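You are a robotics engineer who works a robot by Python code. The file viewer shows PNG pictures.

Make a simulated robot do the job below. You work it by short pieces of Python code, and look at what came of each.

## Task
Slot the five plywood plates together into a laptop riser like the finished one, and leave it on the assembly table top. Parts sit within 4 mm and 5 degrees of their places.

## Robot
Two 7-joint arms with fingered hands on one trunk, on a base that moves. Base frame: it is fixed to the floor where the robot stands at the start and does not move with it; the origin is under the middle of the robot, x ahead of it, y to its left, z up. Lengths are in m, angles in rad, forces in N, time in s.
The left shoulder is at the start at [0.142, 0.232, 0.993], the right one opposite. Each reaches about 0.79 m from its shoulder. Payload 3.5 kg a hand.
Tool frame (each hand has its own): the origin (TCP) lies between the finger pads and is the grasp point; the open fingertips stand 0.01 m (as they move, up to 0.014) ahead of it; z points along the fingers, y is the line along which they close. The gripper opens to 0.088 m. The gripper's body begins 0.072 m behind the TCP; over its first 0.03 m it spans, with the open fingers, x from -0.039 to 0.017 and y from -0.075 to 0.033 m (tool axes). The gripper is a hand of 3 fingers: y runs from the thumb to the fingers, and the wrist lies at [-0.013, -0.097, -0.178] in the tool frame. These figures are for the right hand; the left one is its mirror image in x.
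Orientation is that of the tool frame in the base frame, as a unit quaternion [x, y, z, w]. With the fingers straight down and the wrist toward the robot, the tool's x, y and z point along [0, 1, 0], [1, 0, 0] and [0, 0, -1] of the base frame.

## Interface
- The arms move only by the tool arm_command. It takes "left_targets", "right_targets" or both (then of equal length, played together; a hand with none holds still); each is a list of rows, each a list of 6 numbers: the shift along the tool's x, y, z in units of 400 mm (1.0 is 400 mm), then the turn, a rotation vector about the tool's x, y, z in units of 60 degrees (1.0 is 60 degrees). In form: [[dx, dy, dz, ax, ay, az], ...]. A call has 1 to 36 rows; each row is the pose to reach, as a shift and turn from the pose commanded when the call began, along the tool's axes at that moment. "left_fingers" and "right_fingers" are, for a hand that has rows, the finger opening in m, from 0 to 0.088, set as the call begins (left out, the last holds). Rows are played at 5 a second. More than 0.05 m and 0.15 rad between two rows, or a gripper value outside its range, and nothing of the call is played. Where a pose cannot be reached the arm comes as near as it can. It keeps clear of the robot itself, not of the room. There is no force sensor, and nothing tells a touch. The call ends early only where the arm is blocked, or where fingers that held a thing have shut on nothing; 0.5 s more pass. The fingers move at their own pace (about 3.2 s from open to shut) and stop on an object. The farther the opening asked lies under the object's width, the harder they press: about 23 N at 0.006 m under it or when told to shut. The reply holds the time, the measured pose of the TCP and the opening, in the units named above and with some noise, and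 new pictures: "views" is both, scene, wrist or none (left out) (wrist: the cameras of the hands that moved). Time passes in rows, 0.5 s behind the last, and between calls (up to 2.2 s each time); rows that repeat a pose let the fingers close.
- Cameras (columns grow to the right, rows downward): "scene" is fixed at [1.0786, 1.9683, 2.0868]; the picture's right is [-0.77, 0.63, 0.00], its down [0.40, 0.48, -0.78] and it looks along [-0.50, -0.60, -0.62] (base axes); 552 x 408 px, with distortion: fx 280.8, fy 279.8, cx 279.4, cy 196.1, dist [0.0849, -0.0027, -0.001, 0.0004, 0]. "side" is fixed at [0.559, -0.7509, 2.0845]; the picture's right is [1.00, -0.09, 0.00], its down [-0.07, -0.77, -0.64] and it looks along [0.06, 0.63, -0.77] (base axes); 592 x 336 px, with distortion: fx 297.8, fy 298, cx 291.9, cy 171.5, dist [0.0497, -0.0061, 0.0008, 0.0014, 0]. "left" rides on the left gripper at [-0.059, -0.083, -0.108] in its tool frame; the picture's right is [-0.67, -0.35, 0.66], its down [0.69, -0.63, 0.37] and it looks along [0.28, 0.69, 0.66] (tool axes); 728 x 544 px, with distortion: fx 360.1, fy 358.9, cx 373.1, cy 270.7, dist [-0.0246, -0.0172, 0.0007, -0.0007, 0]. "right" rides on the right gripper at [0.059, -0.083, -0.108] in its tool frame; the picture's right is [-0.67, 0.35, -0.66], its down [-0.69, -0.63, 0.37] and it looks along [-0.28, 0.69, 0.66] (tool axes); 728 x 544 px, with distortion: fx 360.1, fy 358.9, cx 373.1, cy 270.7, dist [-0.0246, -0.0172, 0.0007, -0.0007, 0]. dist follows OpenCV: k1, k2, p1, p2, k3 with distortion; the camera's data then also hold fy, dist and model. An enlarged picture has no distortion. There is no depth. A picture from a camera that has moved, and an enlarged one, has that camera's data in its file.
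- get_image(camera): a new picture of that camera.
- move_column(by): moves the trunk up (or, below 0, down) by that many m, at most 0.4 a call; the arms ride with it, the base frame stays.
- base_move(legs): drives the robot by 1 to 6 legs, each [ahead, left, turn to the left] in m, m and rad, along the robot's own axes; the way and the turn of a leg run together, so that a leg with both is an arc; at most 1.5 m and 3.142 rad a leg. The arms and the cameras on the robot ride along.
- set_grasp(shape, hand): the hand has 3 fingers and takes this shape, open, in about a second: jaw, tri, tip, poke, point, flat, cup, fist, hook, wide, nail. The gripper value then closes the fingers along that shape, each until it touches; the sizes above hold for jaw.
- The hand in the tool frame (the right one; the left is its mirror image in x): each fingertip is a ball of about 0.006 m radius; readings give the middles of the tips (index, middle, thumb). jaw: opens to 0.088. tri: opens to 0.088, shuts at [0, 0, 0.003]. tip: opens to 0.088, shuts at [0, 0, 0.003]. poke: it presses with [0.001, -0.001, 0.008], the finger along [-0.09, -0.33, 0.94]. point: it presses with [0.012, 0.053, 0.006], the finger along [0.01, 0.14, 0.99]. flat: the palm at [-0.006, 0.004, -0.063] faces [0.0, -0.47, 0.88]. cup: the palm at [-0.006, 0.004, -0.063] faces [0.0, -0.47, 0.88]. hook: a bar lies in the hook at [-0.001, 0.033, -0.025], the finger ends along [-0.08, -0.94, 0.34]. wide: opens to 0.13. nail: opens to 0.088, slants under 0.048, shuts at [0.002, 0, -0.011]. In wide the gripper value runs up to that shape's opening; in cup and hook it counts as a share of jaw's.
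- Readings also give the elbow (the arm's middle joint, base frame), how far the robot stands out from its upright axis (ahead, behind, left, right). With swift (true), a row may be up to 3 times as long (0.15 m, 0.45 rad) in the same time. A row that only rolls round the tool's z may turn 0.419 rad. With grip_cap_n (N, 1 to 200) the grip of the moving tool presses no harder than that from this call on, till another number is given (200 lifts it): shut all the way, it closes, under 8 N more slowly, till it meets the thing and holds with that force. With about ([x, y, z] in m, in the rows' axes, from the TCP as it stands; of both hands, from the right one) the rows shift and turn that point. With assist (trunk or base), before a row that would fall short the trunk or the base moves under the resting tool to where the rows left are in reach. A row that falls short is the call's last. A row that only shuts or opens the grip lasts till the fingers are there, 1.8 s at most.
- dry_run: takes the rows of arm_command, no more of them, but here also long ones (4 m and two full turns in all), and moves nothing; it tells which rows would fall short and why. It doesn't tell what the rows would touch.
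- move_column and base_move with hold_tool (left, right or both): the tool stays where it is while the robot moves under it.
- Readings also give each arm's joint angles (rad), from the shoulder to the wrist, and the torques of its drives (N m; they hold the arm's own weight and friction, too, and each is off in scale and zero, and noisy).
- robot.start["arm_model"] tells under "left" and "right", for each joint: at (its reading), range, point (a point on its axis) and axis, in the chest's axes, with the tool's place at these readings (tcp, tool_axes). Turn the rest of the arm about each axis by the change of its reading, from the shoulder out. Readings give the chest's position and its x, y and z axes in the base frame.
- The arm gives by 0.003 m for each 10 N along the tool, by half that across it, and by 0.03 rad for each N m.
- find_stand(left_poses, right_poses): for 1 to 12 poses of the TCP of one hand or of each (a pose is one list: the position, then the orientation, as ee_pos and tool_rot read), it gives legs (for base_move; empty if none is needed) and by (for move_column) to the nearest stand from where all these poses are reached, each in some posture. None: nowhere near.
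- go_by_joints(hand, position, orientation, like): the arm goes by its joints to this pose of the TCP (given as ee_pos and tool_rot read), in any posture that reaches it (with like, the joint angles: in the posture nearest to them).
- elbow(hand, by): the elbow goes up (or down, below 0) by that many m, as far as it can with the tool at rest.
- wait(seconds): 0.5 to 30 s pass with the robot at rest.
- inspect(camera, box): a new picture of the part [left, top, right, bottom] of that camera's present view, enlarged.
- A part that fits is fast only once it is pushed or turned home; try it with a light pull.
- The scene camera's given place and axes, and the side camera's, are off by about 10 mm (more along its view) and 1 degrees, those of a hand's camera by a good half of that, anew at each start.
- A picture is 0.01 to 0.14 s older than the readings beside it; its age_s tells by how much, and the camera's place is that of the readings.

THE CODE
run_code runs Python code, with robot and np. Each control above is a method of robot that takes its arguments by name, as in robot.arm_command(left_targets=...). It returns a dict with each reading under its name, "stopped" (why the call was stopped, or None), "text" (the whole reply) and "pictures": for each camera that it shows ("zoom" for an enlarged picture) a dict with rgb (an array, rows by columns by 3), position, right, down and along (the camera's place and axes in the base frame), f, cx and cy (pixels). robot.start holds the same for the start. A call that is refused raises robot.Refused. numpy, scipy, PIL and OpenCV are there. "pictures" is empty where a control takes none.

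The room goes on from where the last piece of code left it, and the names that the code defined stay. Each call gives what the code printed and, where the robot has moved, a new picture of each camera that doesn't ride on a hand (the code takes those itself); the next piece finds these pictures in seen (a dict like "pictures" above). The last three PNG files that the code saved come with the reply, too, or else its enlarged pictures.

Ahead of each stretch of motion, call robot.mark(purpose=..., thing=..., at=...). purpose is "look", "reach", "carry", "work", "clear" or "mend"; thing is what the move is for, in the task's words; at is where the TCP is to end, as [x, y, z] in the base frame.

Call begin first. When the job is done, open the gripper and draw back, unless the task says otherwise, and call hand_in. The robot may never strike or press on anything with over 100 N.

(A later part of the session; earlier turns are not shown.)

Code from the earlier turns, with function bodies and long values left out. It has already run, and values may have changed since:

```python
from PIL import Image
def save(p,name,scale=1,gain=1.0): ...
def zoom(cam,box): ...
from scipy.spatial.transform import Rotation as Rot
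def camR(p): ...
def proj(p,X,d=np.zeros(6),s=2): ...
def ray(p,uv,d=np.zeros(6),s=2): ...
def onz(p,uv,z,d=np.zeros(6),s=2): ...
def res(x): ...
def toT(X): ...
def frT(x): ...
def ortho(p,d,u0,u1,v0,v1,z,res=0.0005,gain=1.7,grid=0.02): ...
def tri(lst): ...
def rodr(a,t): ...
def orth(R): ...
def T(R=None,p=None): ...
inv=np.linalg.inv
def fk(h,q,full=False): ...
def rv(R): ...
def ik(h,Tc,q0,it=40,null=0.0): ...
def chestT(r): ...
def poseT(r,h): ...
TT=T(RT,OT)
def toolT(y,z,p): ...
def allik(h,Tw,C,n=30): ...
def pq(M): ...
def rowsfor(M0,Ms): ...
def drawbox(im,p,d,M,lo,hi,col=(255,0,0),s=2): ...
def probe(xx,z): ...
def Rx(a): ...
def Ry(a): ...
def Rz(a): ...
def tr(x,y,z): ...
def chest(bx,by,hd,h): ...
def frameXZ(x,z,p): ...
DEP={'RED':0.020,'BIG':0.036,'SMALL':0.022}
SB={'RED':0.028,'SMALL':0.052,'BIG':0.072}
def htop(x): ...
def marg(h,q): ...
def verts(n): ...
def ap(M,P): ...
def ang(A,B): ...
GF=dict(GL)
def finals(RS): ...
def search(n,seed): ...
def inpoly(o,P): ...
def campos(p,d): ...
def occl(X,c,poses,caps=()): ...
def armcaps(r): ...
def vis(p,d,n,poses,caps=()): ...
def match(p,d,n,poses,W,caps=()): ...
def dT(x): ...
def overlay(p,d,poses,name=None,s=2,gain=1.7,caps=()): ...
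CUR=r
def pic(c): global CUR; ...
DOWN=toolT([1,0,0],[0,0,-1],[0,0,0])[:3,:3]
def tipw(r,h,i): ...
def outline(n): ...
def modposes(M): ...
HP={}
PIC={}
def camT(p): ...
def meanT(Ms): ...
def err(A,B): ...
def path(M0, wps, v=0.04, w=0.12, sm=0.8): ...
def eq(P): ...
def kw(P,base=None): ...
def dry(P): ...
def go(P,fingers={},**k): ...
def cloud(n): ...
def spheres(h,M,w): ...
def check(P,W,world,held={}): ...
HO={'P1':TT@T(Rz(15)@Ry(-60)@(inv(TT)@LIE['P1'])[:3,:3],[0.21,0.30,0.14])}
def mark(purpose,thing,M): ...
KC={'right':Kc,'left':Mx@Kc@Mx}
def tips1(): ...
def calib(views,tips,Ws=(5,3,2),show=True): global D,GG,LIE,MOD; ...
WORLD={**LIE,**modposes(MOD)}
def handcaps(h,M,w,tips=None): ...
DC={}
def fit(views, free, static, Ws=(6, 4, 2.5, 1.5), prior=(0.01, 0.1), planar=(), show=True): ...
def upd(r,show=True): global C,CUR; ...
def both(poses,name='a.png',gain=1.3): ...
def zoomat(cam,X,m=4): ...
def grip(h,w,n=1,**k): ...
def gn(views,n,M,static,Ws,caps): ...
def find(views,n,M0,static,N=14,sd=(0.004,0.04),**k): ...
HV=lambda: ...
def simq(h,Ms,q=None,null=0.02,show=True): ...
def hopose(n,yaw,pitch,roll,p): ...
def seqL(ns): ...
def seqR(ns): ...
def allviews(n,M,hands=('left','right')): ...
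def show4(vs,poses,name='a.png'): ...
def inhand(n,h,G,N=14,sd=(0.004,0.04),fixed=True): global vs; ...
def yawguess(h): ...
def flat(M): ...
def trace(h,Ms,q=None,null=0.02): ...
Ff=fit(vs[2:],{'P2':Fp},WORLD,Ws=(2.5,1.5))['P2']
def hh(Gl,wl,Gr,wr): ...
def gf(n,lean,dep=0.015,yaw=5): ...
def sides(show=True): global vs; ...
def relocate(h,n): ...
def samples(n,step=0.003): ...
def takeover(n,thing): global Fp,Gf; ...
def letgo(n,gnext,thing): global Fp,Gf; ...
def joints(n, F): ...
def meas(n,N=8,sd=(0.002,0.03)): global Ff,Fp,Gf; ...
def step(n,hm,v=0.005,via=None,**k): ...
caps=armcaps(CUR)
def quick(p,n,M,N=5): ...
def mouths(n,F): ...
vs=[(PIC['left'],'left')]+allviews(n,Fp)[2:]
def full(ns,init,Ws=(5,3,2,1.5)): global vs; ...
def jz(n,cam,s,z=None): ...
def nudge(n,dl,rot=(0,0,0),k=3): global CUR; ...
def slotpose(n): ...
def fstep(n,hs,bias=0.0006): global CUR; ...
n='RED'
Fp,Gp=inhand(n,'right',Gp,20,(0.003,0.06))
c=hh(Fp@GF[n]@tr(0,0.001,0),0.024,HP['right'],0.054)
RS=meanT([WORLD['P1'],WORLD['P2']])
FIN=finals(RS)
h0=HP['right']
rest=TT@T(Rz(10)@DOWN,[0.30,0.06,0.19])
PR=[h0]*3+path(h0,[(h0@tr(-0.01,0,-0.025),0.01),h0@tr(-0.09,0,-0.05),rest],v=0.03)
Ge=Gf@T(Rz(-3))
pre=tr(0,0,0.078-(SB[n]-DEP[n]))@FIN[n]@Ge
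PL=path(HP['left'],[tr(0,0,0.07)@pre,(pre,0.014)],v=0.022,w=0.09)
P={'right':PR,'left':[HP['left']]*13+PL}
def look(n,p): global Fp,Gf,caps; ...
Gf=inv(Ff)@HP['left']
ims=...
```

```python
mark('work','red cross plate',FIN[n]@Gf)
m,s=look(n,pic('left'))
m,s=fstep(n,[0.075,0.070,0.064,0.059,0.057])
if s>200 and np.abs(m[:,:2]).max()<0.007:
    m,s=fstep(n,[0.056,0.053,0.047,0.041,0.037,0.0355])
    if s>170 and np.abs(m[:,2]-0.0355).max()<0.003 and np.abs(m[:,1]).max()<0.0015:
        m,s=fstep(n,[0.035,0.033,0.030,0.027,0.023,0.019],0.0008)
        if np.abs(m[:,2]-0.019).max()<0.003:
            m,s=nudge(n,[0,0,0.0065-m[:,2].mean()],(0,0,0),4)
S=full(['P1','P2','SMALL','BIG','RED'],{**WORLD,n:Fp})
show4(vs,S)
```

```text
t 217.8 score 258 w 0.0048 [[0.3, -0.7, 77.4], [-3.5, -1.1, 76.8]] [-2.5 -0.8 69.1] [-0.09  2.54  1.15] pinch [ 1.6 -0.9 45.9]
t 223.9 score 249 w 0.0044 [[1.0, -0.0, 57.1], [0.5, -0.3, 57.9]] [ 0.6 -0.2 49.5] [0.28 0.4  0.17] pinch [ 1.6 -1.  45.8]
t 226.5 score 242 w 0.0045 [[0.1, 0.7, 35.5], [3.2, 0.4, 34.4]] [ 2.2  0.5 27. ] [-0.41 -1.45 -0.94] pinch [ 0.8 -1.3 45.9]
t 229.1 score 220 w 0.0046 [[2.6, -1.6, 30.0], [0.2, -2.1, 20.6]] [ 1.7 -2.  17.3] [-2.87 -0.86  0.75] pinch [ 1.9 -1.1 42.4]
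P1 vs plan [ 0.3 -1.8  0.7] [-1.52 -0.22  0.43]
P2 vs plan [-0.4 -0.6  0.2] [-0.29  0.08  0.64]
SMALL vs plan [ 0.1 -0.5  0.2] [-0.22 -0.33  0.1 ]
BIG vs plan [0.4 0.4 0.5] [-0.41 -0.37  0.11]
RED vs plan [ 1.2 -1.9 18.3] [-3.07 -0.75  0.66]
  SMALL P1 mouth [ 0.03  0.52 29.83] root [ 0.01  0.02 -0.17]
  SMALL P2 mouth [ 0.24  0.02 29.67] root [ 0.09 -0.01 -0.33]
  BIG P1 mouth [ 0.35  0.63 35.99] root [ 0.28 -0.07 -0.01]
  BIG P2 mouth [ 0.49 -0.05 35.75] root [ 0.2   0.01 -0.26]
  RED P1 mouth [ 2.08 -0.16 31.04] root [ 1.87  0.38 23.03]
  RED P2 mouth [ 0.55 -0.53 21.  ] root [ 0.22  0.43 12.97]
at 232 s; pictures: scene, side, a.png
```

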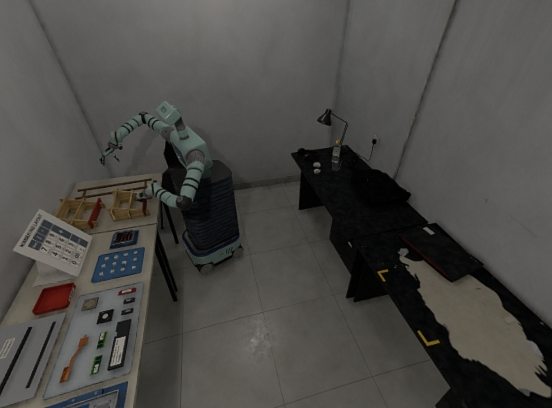

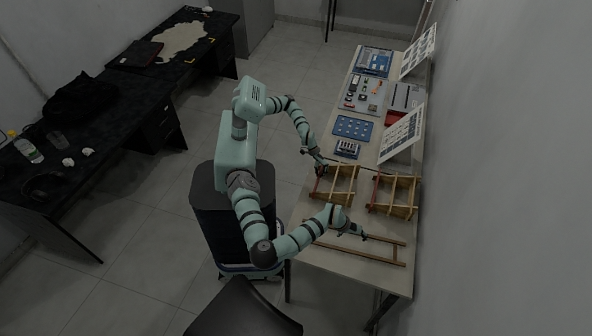

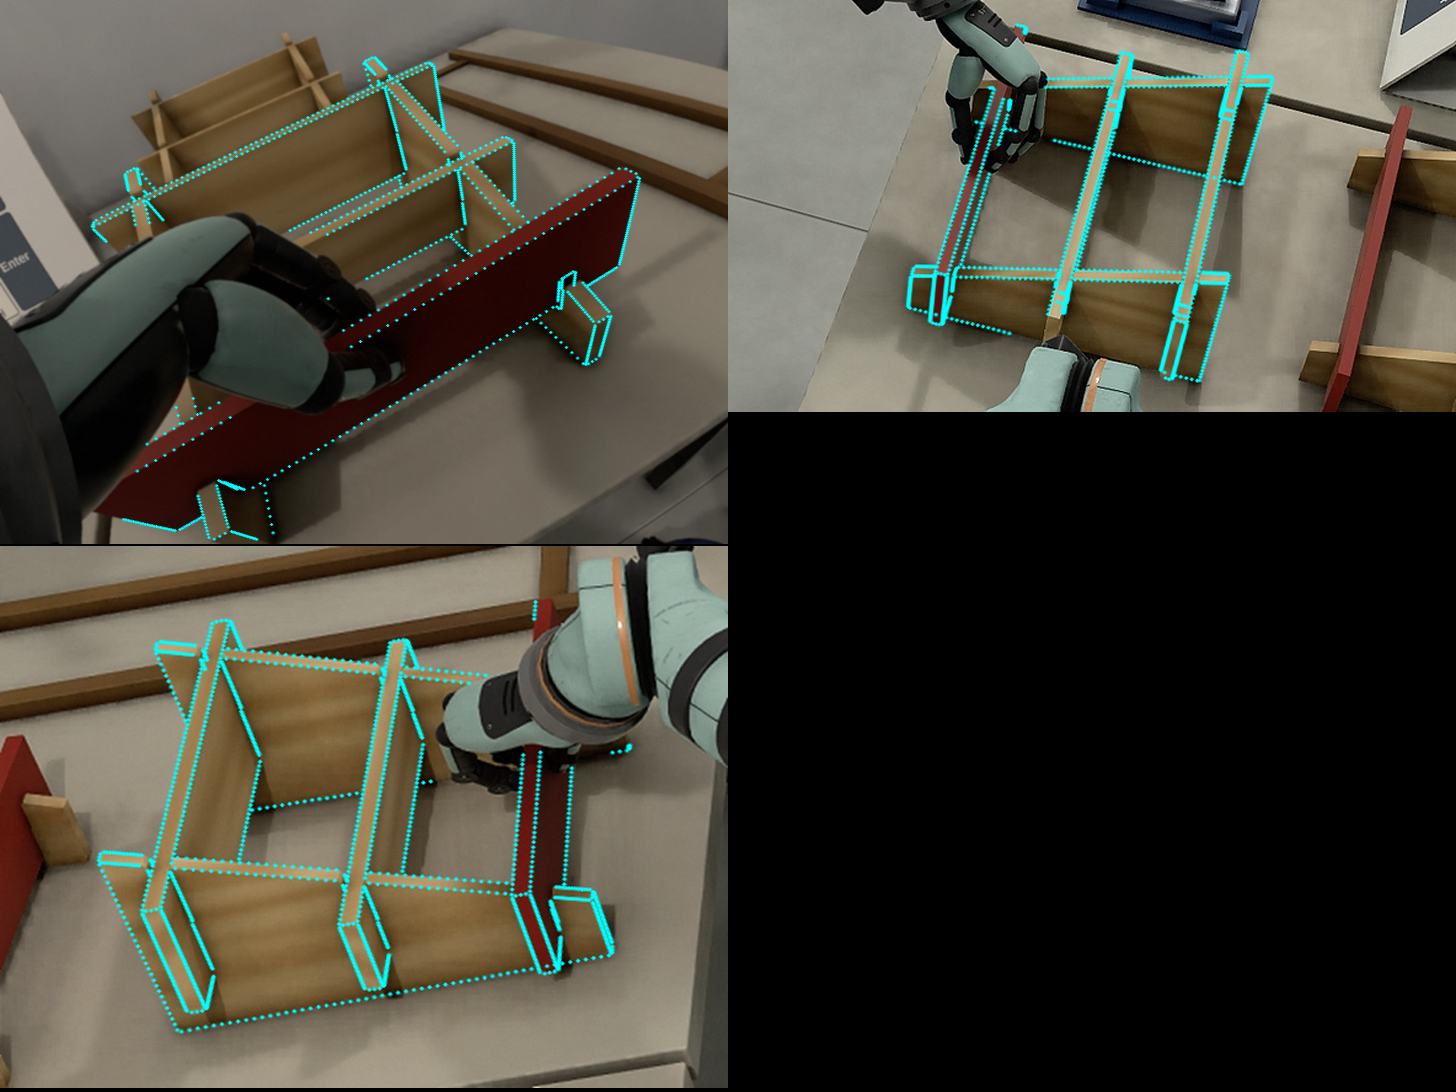

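```python
WORLD.update({k:S[k] for k in S if k!='RED'}); Gf=inv(S['RED'])@HP['left']
m,s=nudge(n,[-0.0011,0.0,0.003],(1.5,0.5,-0.8),4)
print(CUR['left_fingertips'])
if m[:,2].max()<0.0262 and abs(m[0,2]-m[1,2])<0.007:
    m,s=nudge(n,[0,0,0.0065-m[:,2].mean()],(-1,0,0),5)
S=full(['P1','P2','SMALL','BIG','RED'],{**WORLD,n:Fp})
show4(vs,S)
```

```text
t 235.0 score 230 w 0.0048 [[2.2, -0.4, 30.8], [-0.3, -0.7, 22.7]] [ 1.2 -2.2 19. ] [-2.51 -1.07  0.92] pinch [ 1.4 -0.7 42.6]
[[-0.005, 0.0068, 0.0028], [0.0086, 0.0071, 0.0034], [-0.0005, -0.0093, 0.002]]
P1 vs plan [ 0.2 -1.6  0.2] [-1.16  0.04  0.36]
P2 vs plan [-0.6 -0.7  0.1] [-0.21  0.05  0.62]
SMALL vs plan [-0.  -0.5 -0.1] [-0.03 -0.23  0.2 ]
BIG vs plan [ 0.2  0.3 -0.1] [-0.09 -0.09  0.26]
RED vs plan [ 1.1 -1.9 18.8] [-2.61 -0.77  0.77]
  SMALL P1 mouth [ 0.07  0.43 29.78] root [-0.01 -0.01 -0.22]
  SMALL P2 mouth [ 0.18  0.13 29.73] root [ 0.08  0.06 -0.27]
  BIG P1 mouth [ 0.38  0.63 35.92] root [ 0.33 -0.05 -0.09]
  BIG P2 mouth [ 0.29  0.04 35.74] root [ 0.2  -0.04 -0.26]
  RED P1 mouth [ 2.13 -0.26 30.92] root [ 1.82  0.23 22.91]
  RED P2 mouth [ 0.48 -0.31 22.32] root [ 0.16  0.51 14.3 ]
at 237 s; pictures: scene, side, a.png
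```

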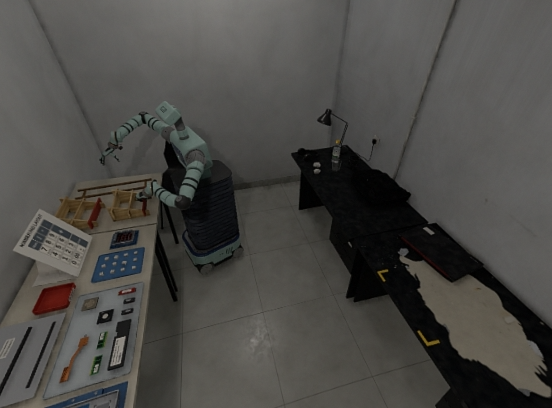

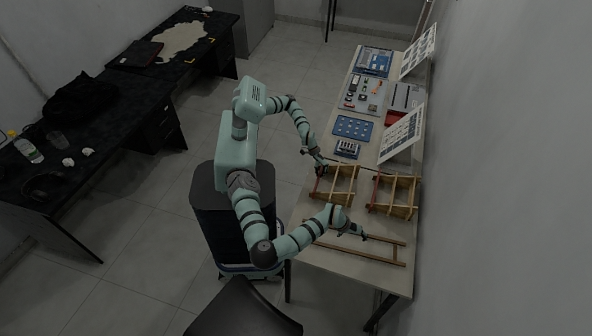

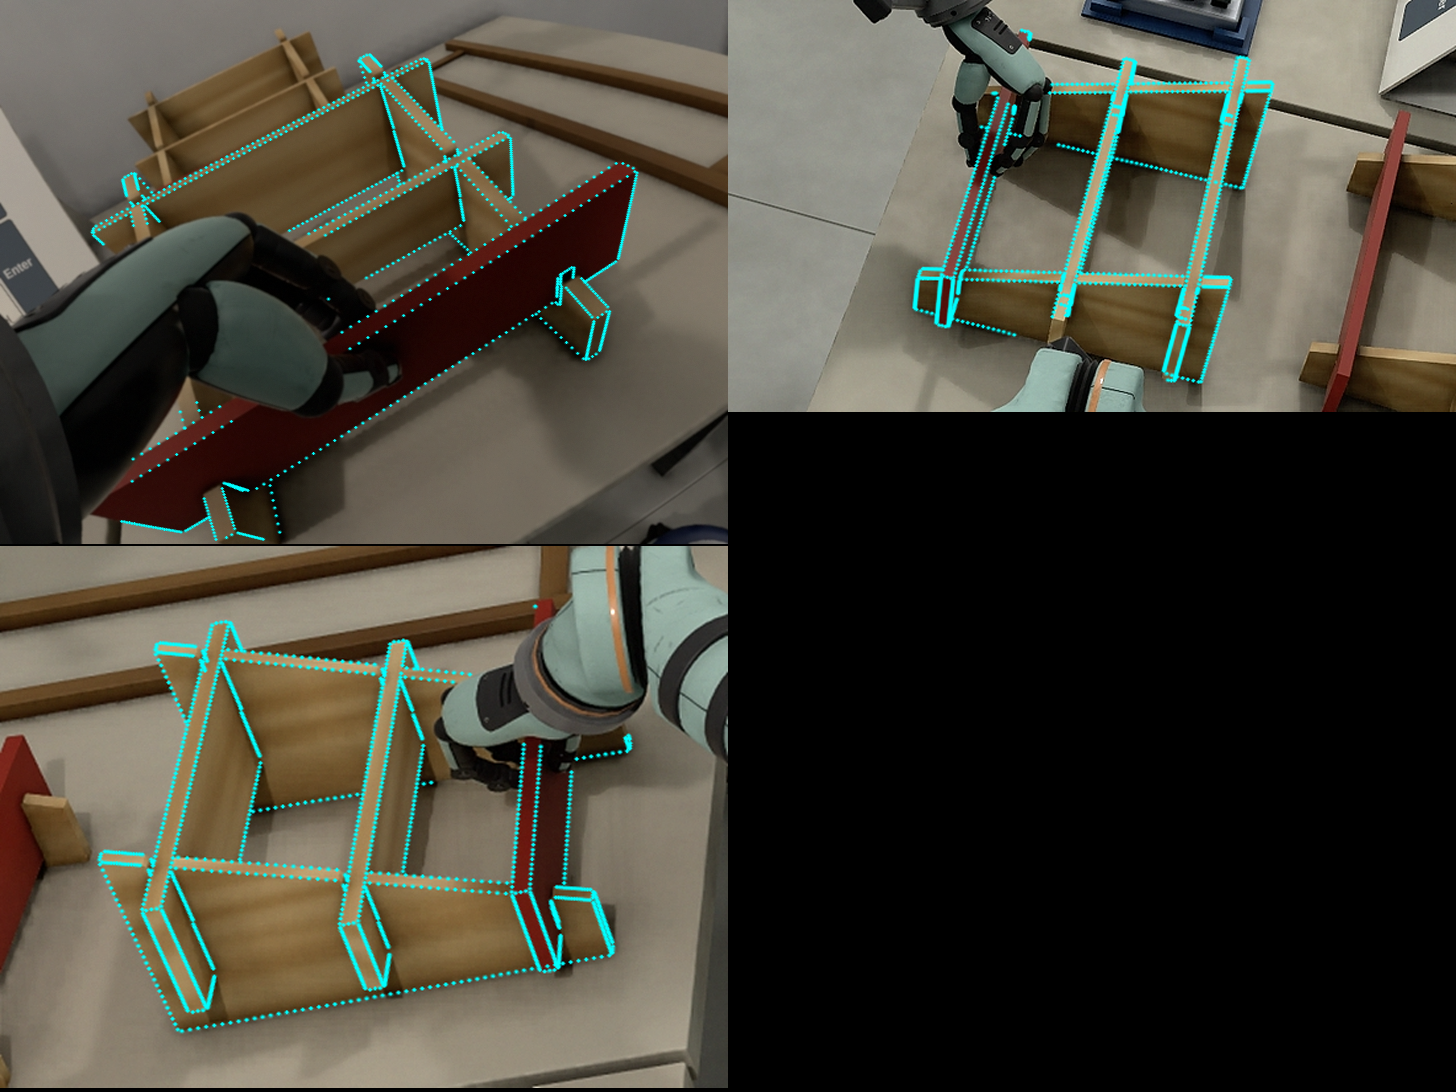

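```python
WORLD.update({k:S[k] for k in S if k!='RED'}); Gf=inv(S['RED'])@HP['left']
m,s=nudge(n,[-0.0003,0.0,0.0028],(-3.5,0,-0.5),4)
for i in range(2):
    if m[0,2]>0.027 and abs(m[0,0]-0.5)>0.7:
        e=m[0,0]-0.5 if False else m[0,0]-0.0005
        break
e=m[0,0]-0.0005; print('offset',e)
if abs(e)<0.0007 and abs(m[1,0]-0.0004)<0.0009:
    m,s=nudge(n,[0,0.001,-0.008],(3.5,0,0),4)
    if m[:,2].max()<0.0255:
        m,s=nudge(n,[0,0,0.0065-m[:,2].mean()],(0,0,0),4)
S=full(['P1','P2','SMALL','BIG','RED'],{**WORLD,n:Fp})
show4(vs,S)
```

```text
t 240.3 score 218 w 0.0027 [[1.8, 0.3, 31.0], [0.0, 0.3, 24.7]] [ 0.9 -1.3 20. ] [-1.92 -0.34  0.78] pinch [ 1.5 -0.5 43.3]
offset 0.0012703601127816576
P1 vs plan [-0.1 -0.7  0.1] [-0.89  0.06 -0.11]
P2 vs plan [-0.5 -0.1  0.1] [-0.2   0.04  0.14]
SMALL vs plan [-0.1  0.  -0.2] [-0.01 -0.22  0.08]
BIG vs plan [ 0.1  0.2 -0.1] [-0.03 -0.12  0.13]
RED vs plan [ 0.9 -0.4 19.9] [-1.96 -0.45  0.64]
  SMALL P1 mouth [ 0.09  0.3  29.7 ] root [ 0.   -0.05 -0.31]
  SMALL P2 mouth [ 0.16  0.06 29.73] root [ 0.06 -0.02 -0.27]
  BIG P1 mouth [ 0.39  0.53 35.81] root [ 0.3  -0.01 -0.19]
  BIG P2 mouth [ 0.31 -0.   35.78] root [ 0.21 -0.11 -0.22]
  RED P1 mouth [ 2.08 -0.18 30.99] root [ 1.88  0.19 22.98]
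  RED P2 mouth [ 0.38 -0.13 24.56] root [ 0.18  0.47 16.55]
at 243 s; pictures: scene, side, a.png
```

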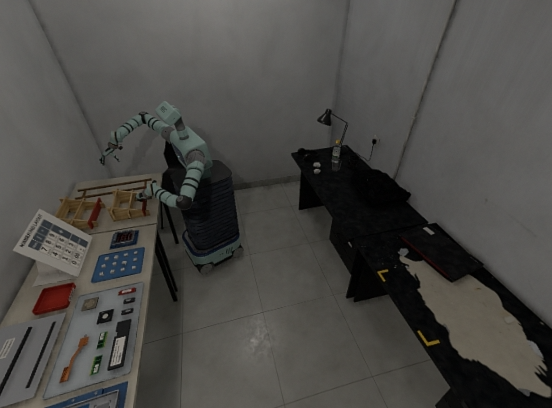

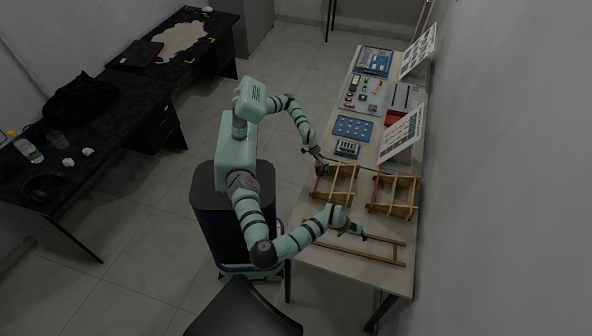

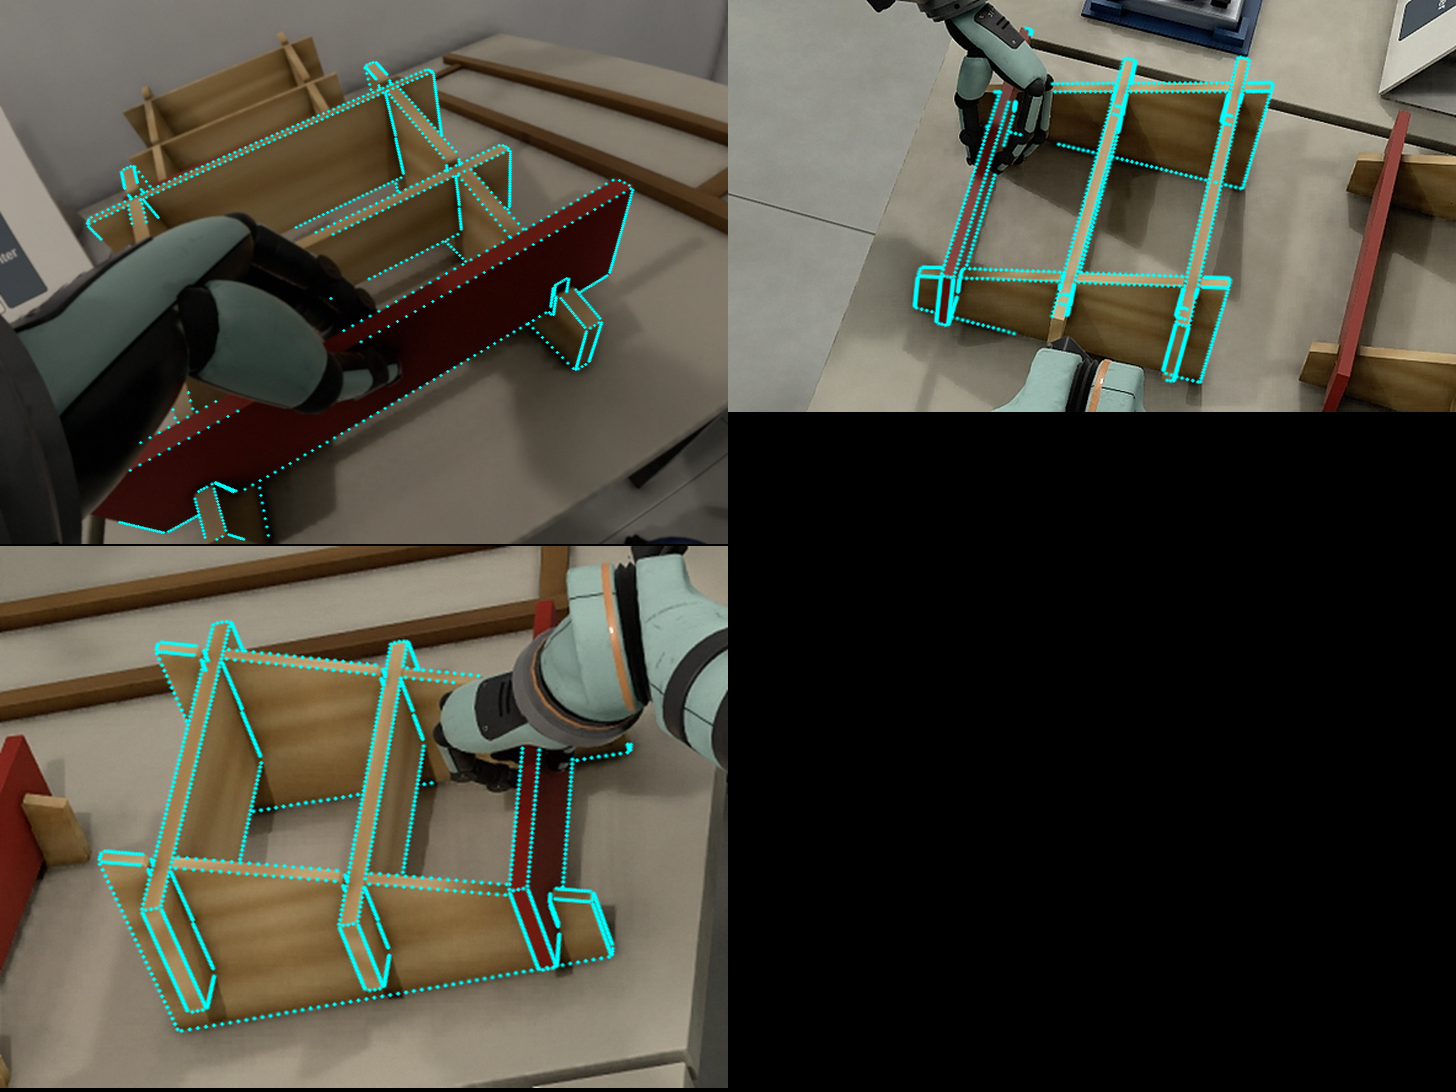

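```python
WORLD.update({k:S[k] for k in S if k!='RED'}); Gf=inv(S['RED'])@HP['left']
m,s=nudge(n,[-0.0016,0.0,0.0],(0.5,0,-1.0),3)
if -0.0006<m[0,0]<0.0012:
    m,s=nudge(n,[0,0.0,-0.007],(3.0,0,0),4)
    if m[:,2].max()<0.0255:
        m,s=nudge(n,[0,0,0.0065-m[:,2].mean()],(0,0,0),4)
S=full(['P1','P2','SMALL','BIG','RED'],{**WORLD,n:Fp})
show4(vs,S)
```

```text
t 245.7 score 220 w 0.0041 [[-1.0, -0.5, 32.1], [0.0, -0.4, 24.6]] [-0.3 -0.6 20.5] [-2.35 -1.06 -0.16] pinch [ 1.1 -0.6 43.2]
P1 vs plan [-0.3 -0.5  0.1] [-0.72  0.03 -0.13]
P2 vs plan [-0.5 -0.   0.2] [-0.19  0.06  0.05]
SMALL vs plan [-0.3  0.2 -0.1] [ 0.03 -0.23  0.04]
BIG vs plan [-0.1  0.2 -0.1] [ 0.02 -0.11  0.08]
RED vs plan [-0.6 -0.1 20.4] [-2.4  -0.74 -0.32]
  SMALL P1 mouth [ 0.03  0.37 29.73] root [-0.05  0.08 -0.27]
  SMALL P2 mouth [ 0.14  0.17 29.81] root [ 0.03  0.09 -0.19]
  BIG P1 mouth [ 0.3   0.51 35.76] root [ 0.24  0.04 -0.24]
  BIG P2 mouth [ 0.29  0.09 35.86] root [ 0.19 -0.05 -0.14]
  RED P1 mouth [-0.89 -0.14 32.17] root [-1.18  0.44 24.16]
  RED P2 mouth [ 0.54 -0.17 24.24] root [ 0.23  0.59 16.22]
at 248 s; pictures: scene, side, a.png
```

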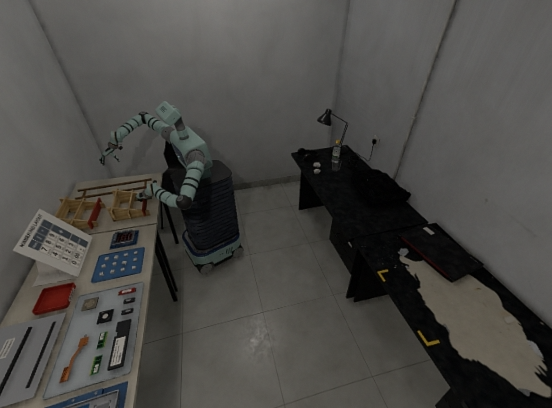

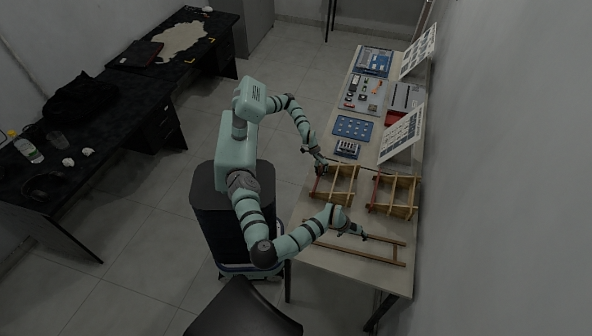

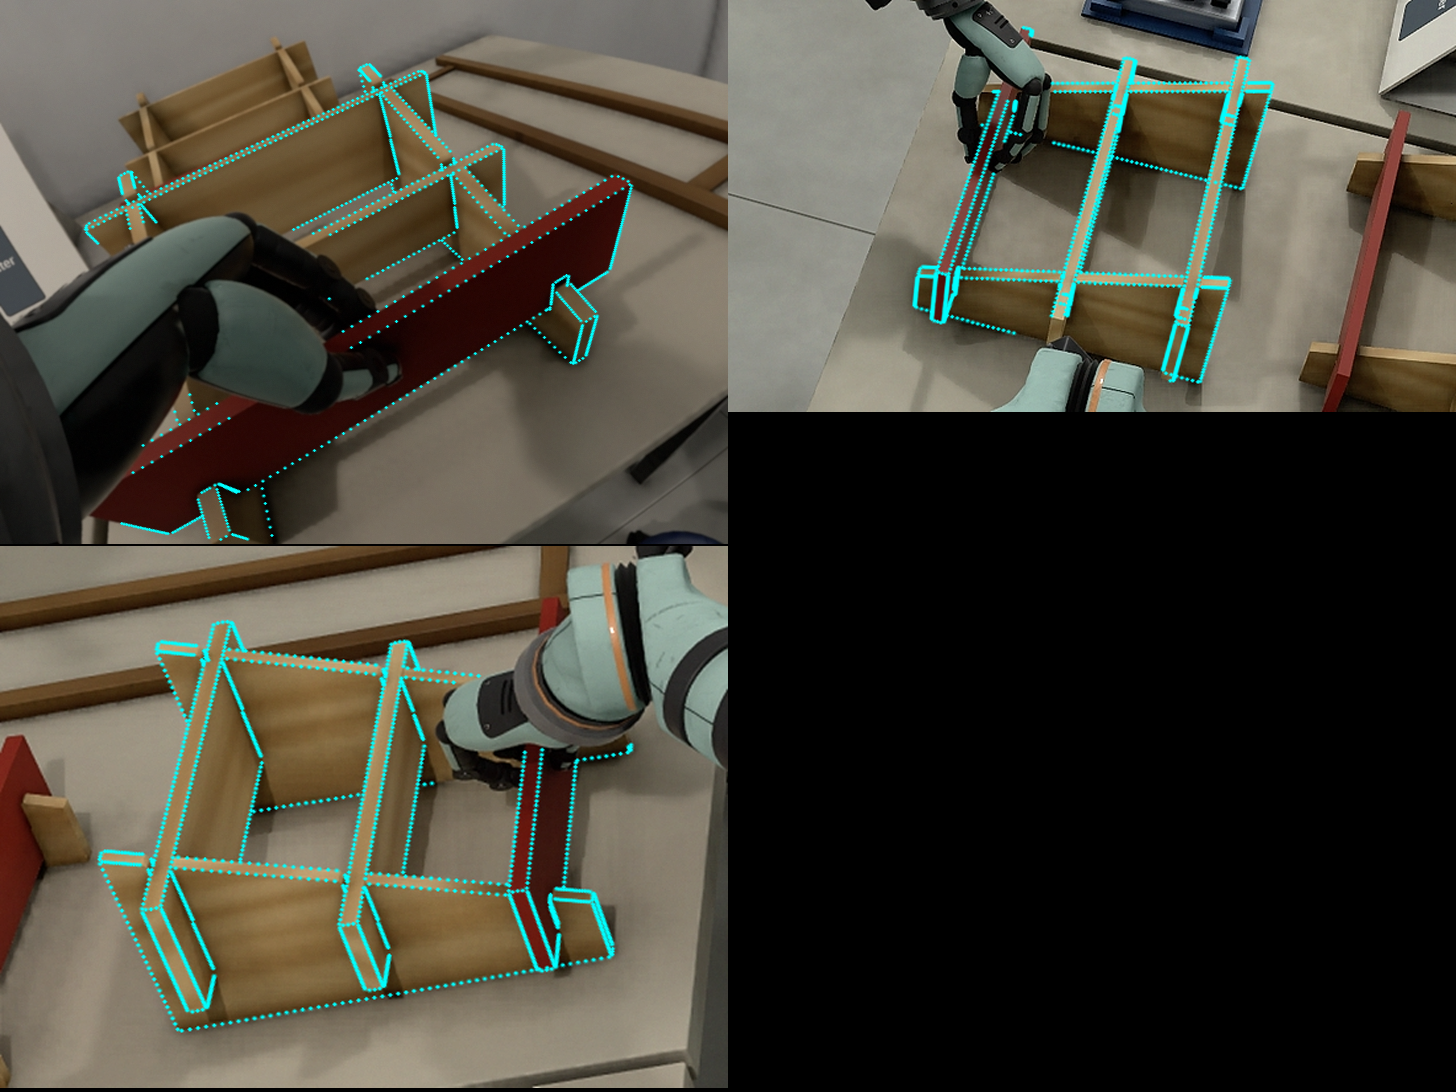

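```python
WORLD.update({k:S[k] for k in S if k!='RED'}); Gf=inv(S['RED'])@HP['left']
def seq(n,L):
    global CUR
    H=HP['left']; Rr=RS[:3,:3]
    Ms=[T(Rot.from_rotvec(Rr@np.radians(l[3:])).as_matrix()@H[:3,:3],H[:3,3]+Rr@np.array(l[:3])/1000) for l in L]
    r=robot.arm_command(left_targets=rowsfor(H,Ms),views='wrist'); CUR=r
    if r['stopped']: print(r['text'])
    return look(n,r['pictures']['left'])
m,s=seq(n,[(0,-0.4,-1.2,1.2,0,0),(0,-0.8,-2.5,2.4,0,0.1),(0.2,-0.9,-2.8,2.6,0.2,0.5),(0.5,-1,-3.2,2.8,0.4,1.0),(0.5,-1.2,-5,2.8,0.4,1.0),(0.5,-1.4,-7,2.8,0.4,1.0),(0.5,-1.4,-9,2.8,0.4,1.0)])
if m[:,2].max()<0.0245:
    m,s=nudge(n,[0,0,0.0062-m[:,2].mean()],(0,0,0),4)
S=full(['P1','P2','SMALL','BIG','RED'],{**WORLD,n:Fp})
show4(vs,S)
```

```text
t 251.6 score 196 w 0.0052 [[-0.7, -2.7, 31.9], [0.1, -2.9, 21.1]] [-1.1 -2.8 18.7] [-3.21  0.86 -0.18] pinch [ 0.8 -0.3 39.5]
P1 vs plan [-0.6 -2.   0.1] [-1.    0.03  0.73]
P2 vs plan [-1.1 -1.4  0.2] [-0.41  0.09  0.91]
SMALL vs plan [-0.7 -1.  -0.1] [-0.02 -0.21  0.15]
BIG vs plan [-0.5  0.3 -0.1] [-0.05 -0.13  0.21]
RED vs plan [-1.6 -2.9 18.8] [-3.27  0.98 -0.17]
  SMALL P1 mouth [ 0.12  0.42 29.81] root [ 0.04  0.04 -0.19]
  SMALL P2 mouth [ 0.16  0.15 29.67] root [ 0.05 -0.01 -0.33]
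  BIG P1 mouth [ 0.37  0.59 35.9 ] root [ 0.29 -0.01 -0.1 ]
  BIG P2 mouth [ 0.2   0.13 35.78] root [ 0.07 -0.11 -0.22]
  RED P1 mouth [-1.22 -0.28 32.18] root [-0.92  0.52 24.16]
  RED P2 mouth [-0.15 -0.51 21.  ] root [ 0.14  0.49 12.97]
at 254 s; pictures: scene, side, a.png
```

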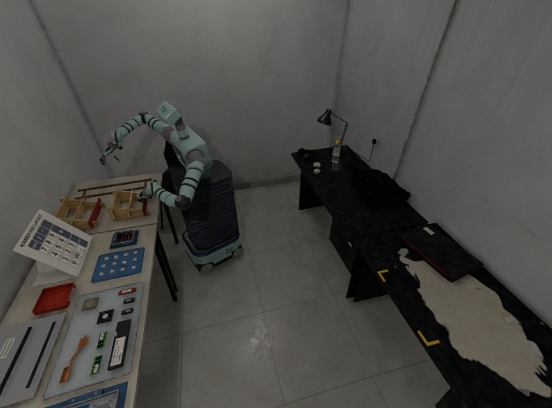

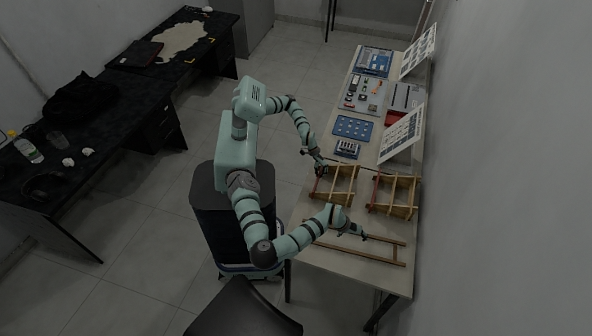

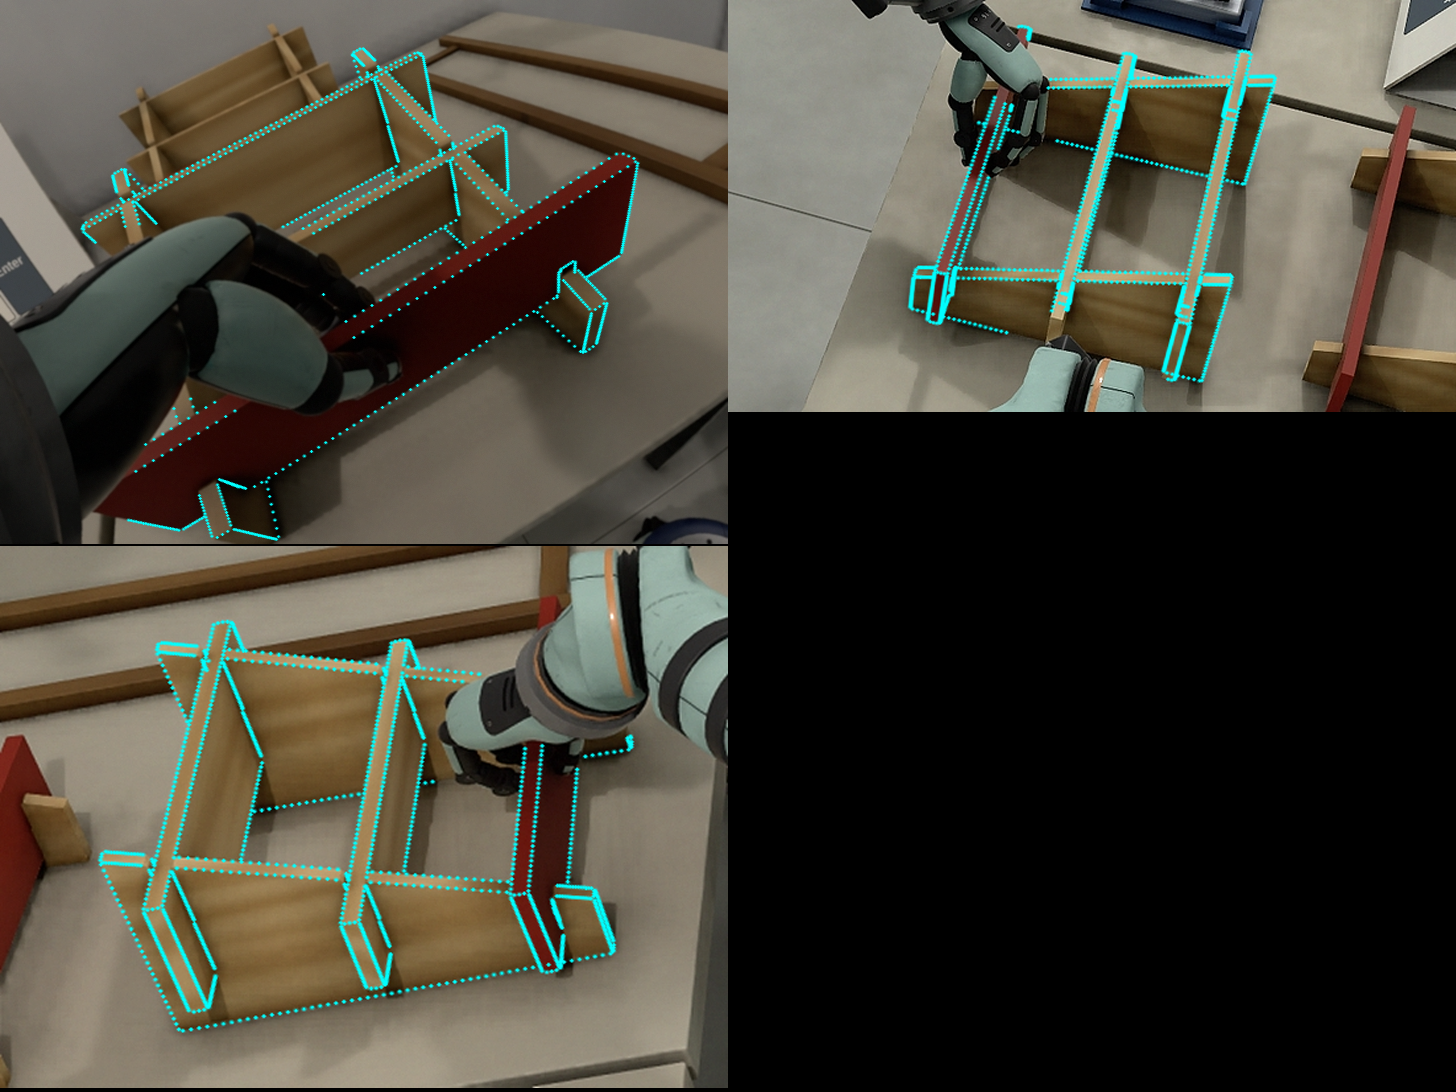

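```python
WORLD.update({k:S[k] for k in S if k!='RED'}); Gf=inv(S['RED'])@HP['left']
mark('mend','red cross plate',tr(0,0,0.007)@HP['left'])
m,s=seq(n,[(0,0.4,2.5,0.5,-0.2,0),(0,0.4,5,1.5,-0.4,0),(0,0,6.5,3,-0.5,0),(0,-0.3,7,4.5,-0.5,0)])
print(CUR['left_fingertips'])
S=full(['P1','P2','SMALL','BIG','RED'],{**WORLD,n:Fp})
ims=[np.clip(jz('RED','left',s_)['rgb']*2.2,0,255).astype(np.uint8) for s_ in('P2','P1')]
Image.fromarray(np.hstack(ims)).save('a.png')
```

```text
t 255.7 score 218 w 0.0058 [[-2.0, 2.2, 29.5], [-0.2, 2.2, 29.4]] [-1.9 -0.2 21.6] [ 0.05  0.11 -0.34] pinch [ 0.9 -0.2 40.2]
[[-0.0062, 0.0073, 0.0025], [0.0087, 0.0071, 0.0034], [0.0004, -0.0109, 0.0023]]
P1 vs plan [-0.4 -1.2  0.2] [-0.8   0.08  0.06]
P2 vs plan [-1.1 -0.6  0.2] [-0.19  0.07  0.33]
SMALL vs plan [-0.6 -0.5 -0.1] [ 0.01 -0.23  0.18]
BIG vs plan [-0.4 -0.  -0.1] [-0.   -0.12  0.25]
RED vs plan [-1.3 -0.5 21.4] [ 0.1   0.1  -0.34]
  SMALL P1 mouth [ 0.05  0.3  29.68] root [-0.06 -0.01 -0.32]
  SMALL P2 mouth [ 0.15  0.1  29.77] root [ 0.04  0.02 -0.23]
  BIG P1 mouth [ 0.31  0.6  35.81] root [ 0.21  0.09 -0.19]
  BIG P2 mouth [ 0.18  0.05 35.87] root [ 0.07 -0.07 -0.13]
  RED P1 mouth [-1.53  0.36 29.05] root [-1.5   0.05 21.04]
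  RED P2 mouth [ 0.37  0.55 29.36] root [ 0.39  0.45 21.36]
at 260 s; pictures: scene, side, a.png
```

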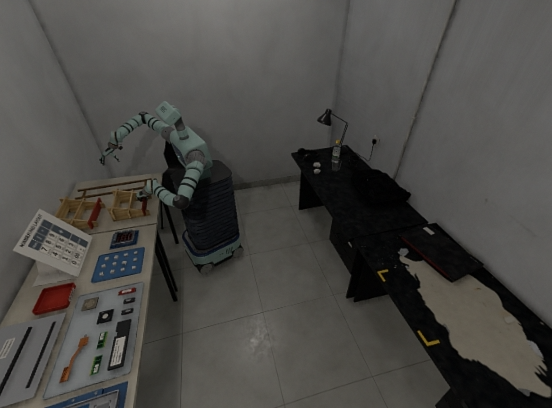

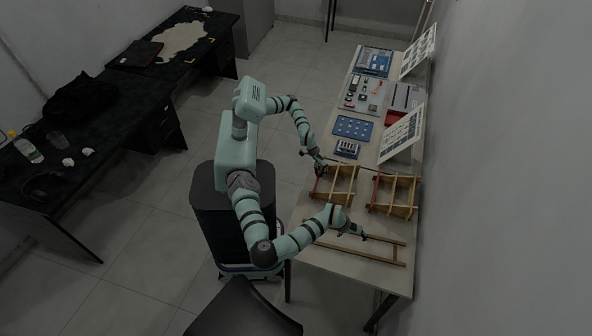

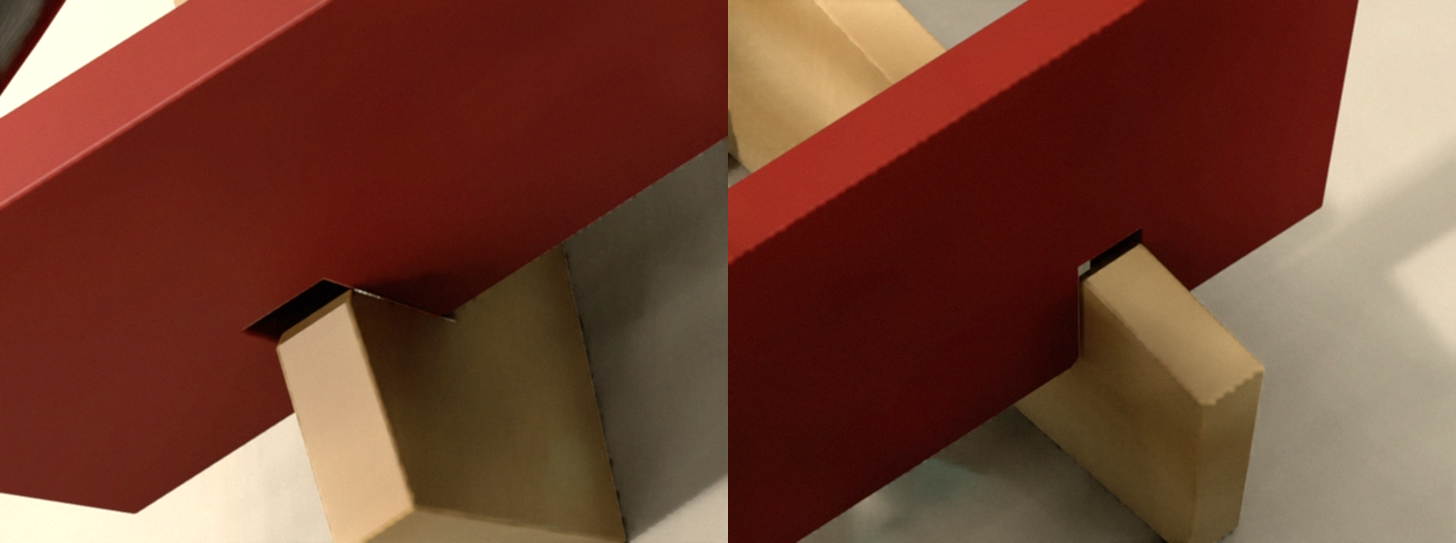

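```python
WORLD.update({k:S[k] for k in S if k!='RED'}); Gf=inv(S['RED'])@HP['left']
mark('work','red cross plate',tr(0,0,-0.022)@HP['left'])
m,s=seq(n,[(0.6,0,-0.3,0,0,0.4),(1.3,-0.2,-0.6,0,0,0.9)])
if m[:,0].min()>-0.0004 and m[:,0].max()<0.0012:
    m,s=seq(n,[(0,0,-1.5,0,0,0),(0,0,-3.5,0,0,0),(0,0,-6,0,0,0),(-0.2,0,-8,0,0,0)])
    if m[:,2].max()<0.0245 and abs(m[0,2]-m[1,2])<0.005:
        m,s=nudge(n,[0,0,0.0062-m[:,2].mean()],(np.degrees((m[0,2]-m[1,2])/0.19),0,0),5)
S=full(['P1','P2','SMALL','BIG','RED'],{**WORLD,n:Fp})
show4(vs,S)
```

```text
t 261.1 score 221 w 0.0058 [[0.2, 0.7, 28.0], [0.5, 0.9, 29.3]] [-0.7 -0.2 20.9] [0.43 1.03 0.14] pinch [ 0.4 -0.1 40.1]
t 263.1 score 196 w 0.0058 [[-0.3, 1.7, 18.8], [0.1, 1.6, 27.4]] [-1.2  0.6 15.3] [2.66 1.08 0.14] pinch [ 0.8 -0.2 39.4]
P1 vs plan [-0.  -0.6  0.2] [-0.09  0.03 -0.16]
P2 vs plan [-0.8 -0.5  0.3] [-0.23  0.08 -0.06]
SMALL vs plan [-0.2 -0.3 -0.1] [ 0.02 -0.28  0.21]
BIG vs plan [-0.1 -0.4 -0. ] [-0.01 -0.13  0.24]
RED vs plan [-0.6  0.2 15. ] [2.74 1.21 0.19]
  SMALL P1 mouth [ 0.14  0.22 29.7 ] root [ 0.02  0.17 -0.3 ]
  SMALL P2 mouth [ 0.15  0.1  29.74] root [ 0.02 -0.01 -0.26]
  BIG P1 mouth [ 0.26  0.34 35.84] root [ 0.16  0.28 -0.16]
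  BIG P2 mouth [ 0.16  0.05 35.81] root [ 0.03 -0.09 -0.19]
  RED P1 mouth [-0.42  0.58 18.35] root [ 0.04 -0.38 10.32]
  RED P2 mouth [-0.2  0.4 27.1] root [ 0.25 -0.62 19.07]
at 265 s; pictures: scene, side, a.png
```

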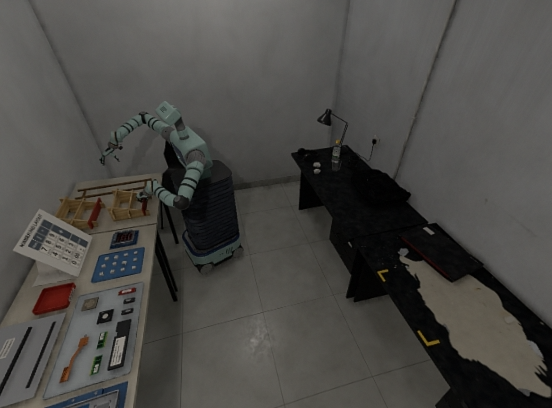

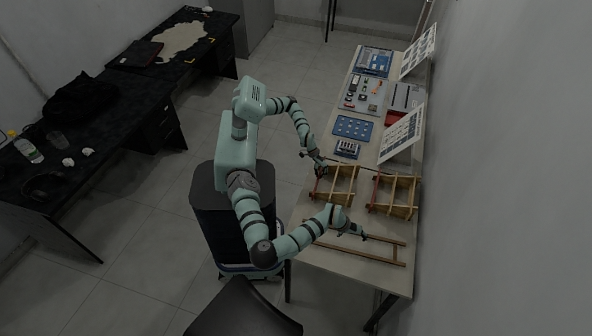

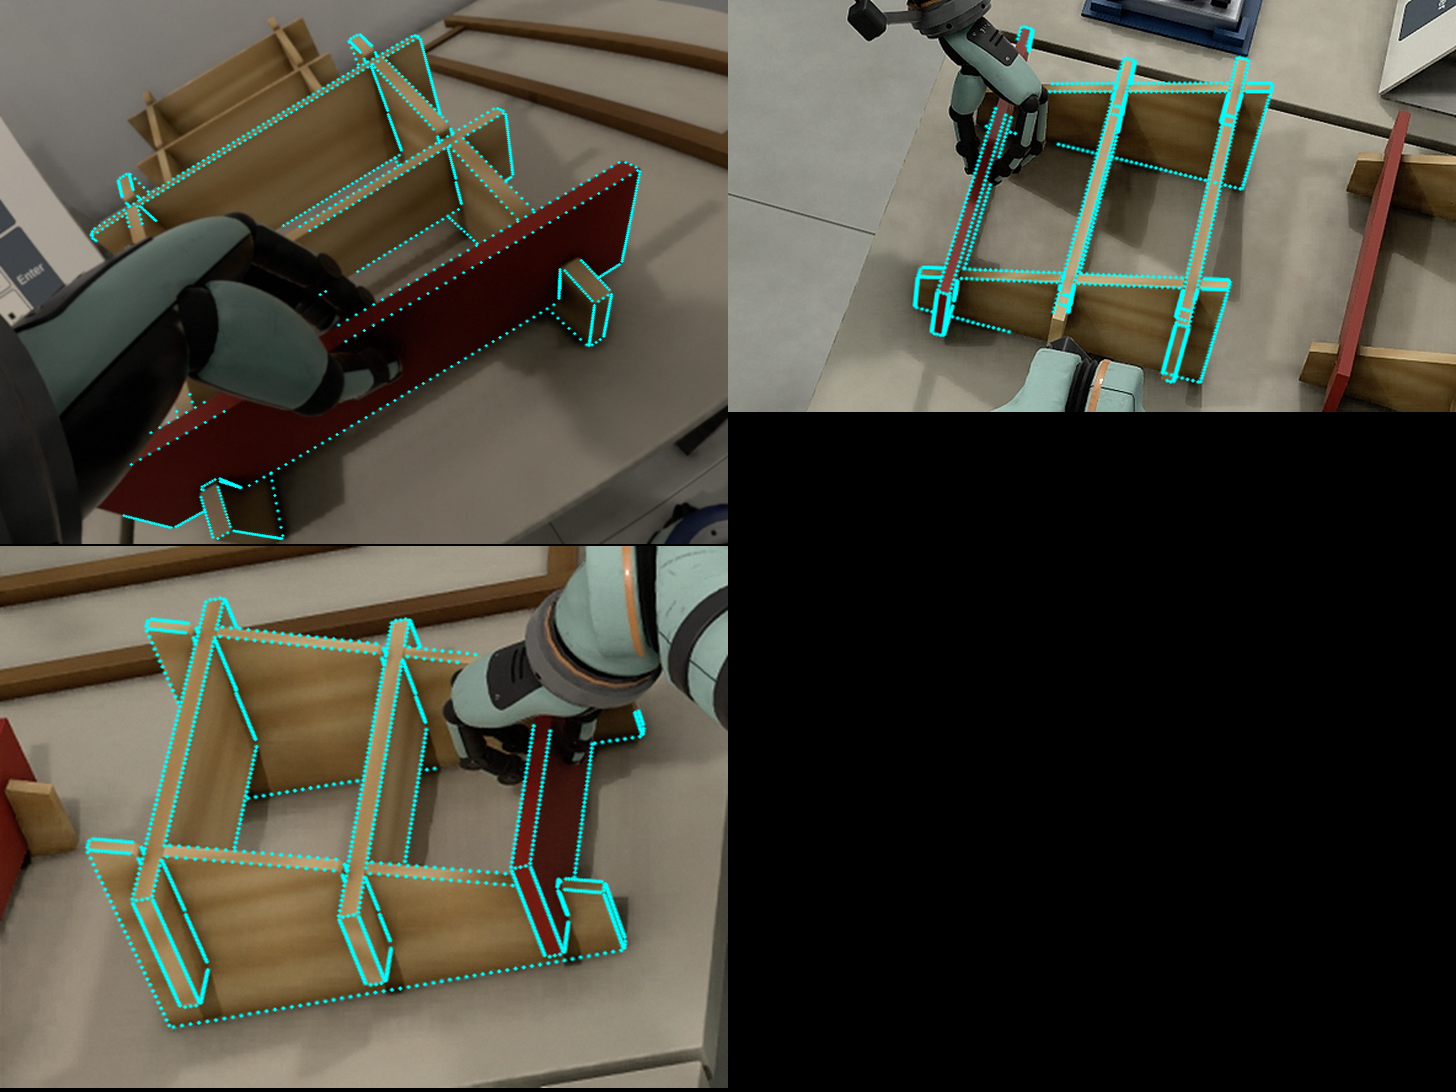

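```python
WORLD.update({k:S[k] for k in S if k!='RED'}); Gf=inv(S['RED'])@HP['left']
m,s=seq(n,[(0,0.1,1.2,-2,-0.2,0),(-0.2,0.4,1.8,-4.5,-0.5,-0.2),(-0.3,0.7,1.8,-6.3,-0.7,-0.3)])
for i in range(3):
    d=np.degrees((m[0,2]-m[1,2])/0.19)
    if abs(d)>1.6 or m[:,2].max()>0.0262 or m[:,2].max()<0.0088: break
    m,s=nudge(n,[0,0,max(-0.009,0.0062-m[:,2].mean())],(1.5*d+(0.7 if i==0 else 0),0,0),3)
S=full(['P1','P2','SMALL','BIG','RED'],{**WORLD,n:Fp})
show4(vs,S)
```

```text
t 268.5 score 195 w 0.0058 [[1.0, -1.5, 20.5], [1.7, -1.4, 20.9]] [ 0.5 -1.8 13. ] [0.22 1.16 0.02] pinch [ 2.3  1.1 41.8]
t 270.5 score 184 w 0.0058 [[0.1, -0.6, 15.6], [0.6, -0.6, 11.6]] [-0.3 -0.9  5.9] [-1.13  0.86  0.08] pinch [ 1.1 -0.  40.4]
t 272.3 score 188 w 0.006 [[0.1, -0.2, 6.9], [0.4, -0.1, 7.6]] [-0.3 -0.6 -0.4] [0.29 0.52 0.15] pinch [ 1.4 -0.2 39.8]
P1 vs plan [-0.1 -0.7  0.1] [-0.2   0.03  0.06]
P2 vs plan [-0.1 -0.5  0.2] [-0.25  0.05  0.06]
SMALL vs plan [-0.  -0.2 -0.1] [ 0.03 -0.26  0.  ]
BIG vs plan [ 0.  -0.1 -0.1] [ 0.01 -0.1   0.04]
RED vs plan [-0.3 -0.4 -0.3] [0.1  0.54 0.05]
  SMALL P1 mouth [ 0.06  0.4  29.71] root [-0.04  0.31 -0.29]
  SMALL P2 mouth [ 0.09  0.15 29.79] root [-0.03  0.03 -0.21]
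  BIG P1 mouth [ 0.18  0.4  35.79] root [ 0.1   0.26 -0.21]
  BIG P2 mouth [ 0.06  0.14 35.8 ] root [-0.03 -0.02 -0.2 ]
  RED P1 mouth [-0.19  0.41  7.41] root [-0.    0.31 -0.59]
  RED P2 mouth [-0.27  0.17  7.55] root [-0.09  0.05 -0.45]
at 275 s; pictures: scene, side, a.png
```

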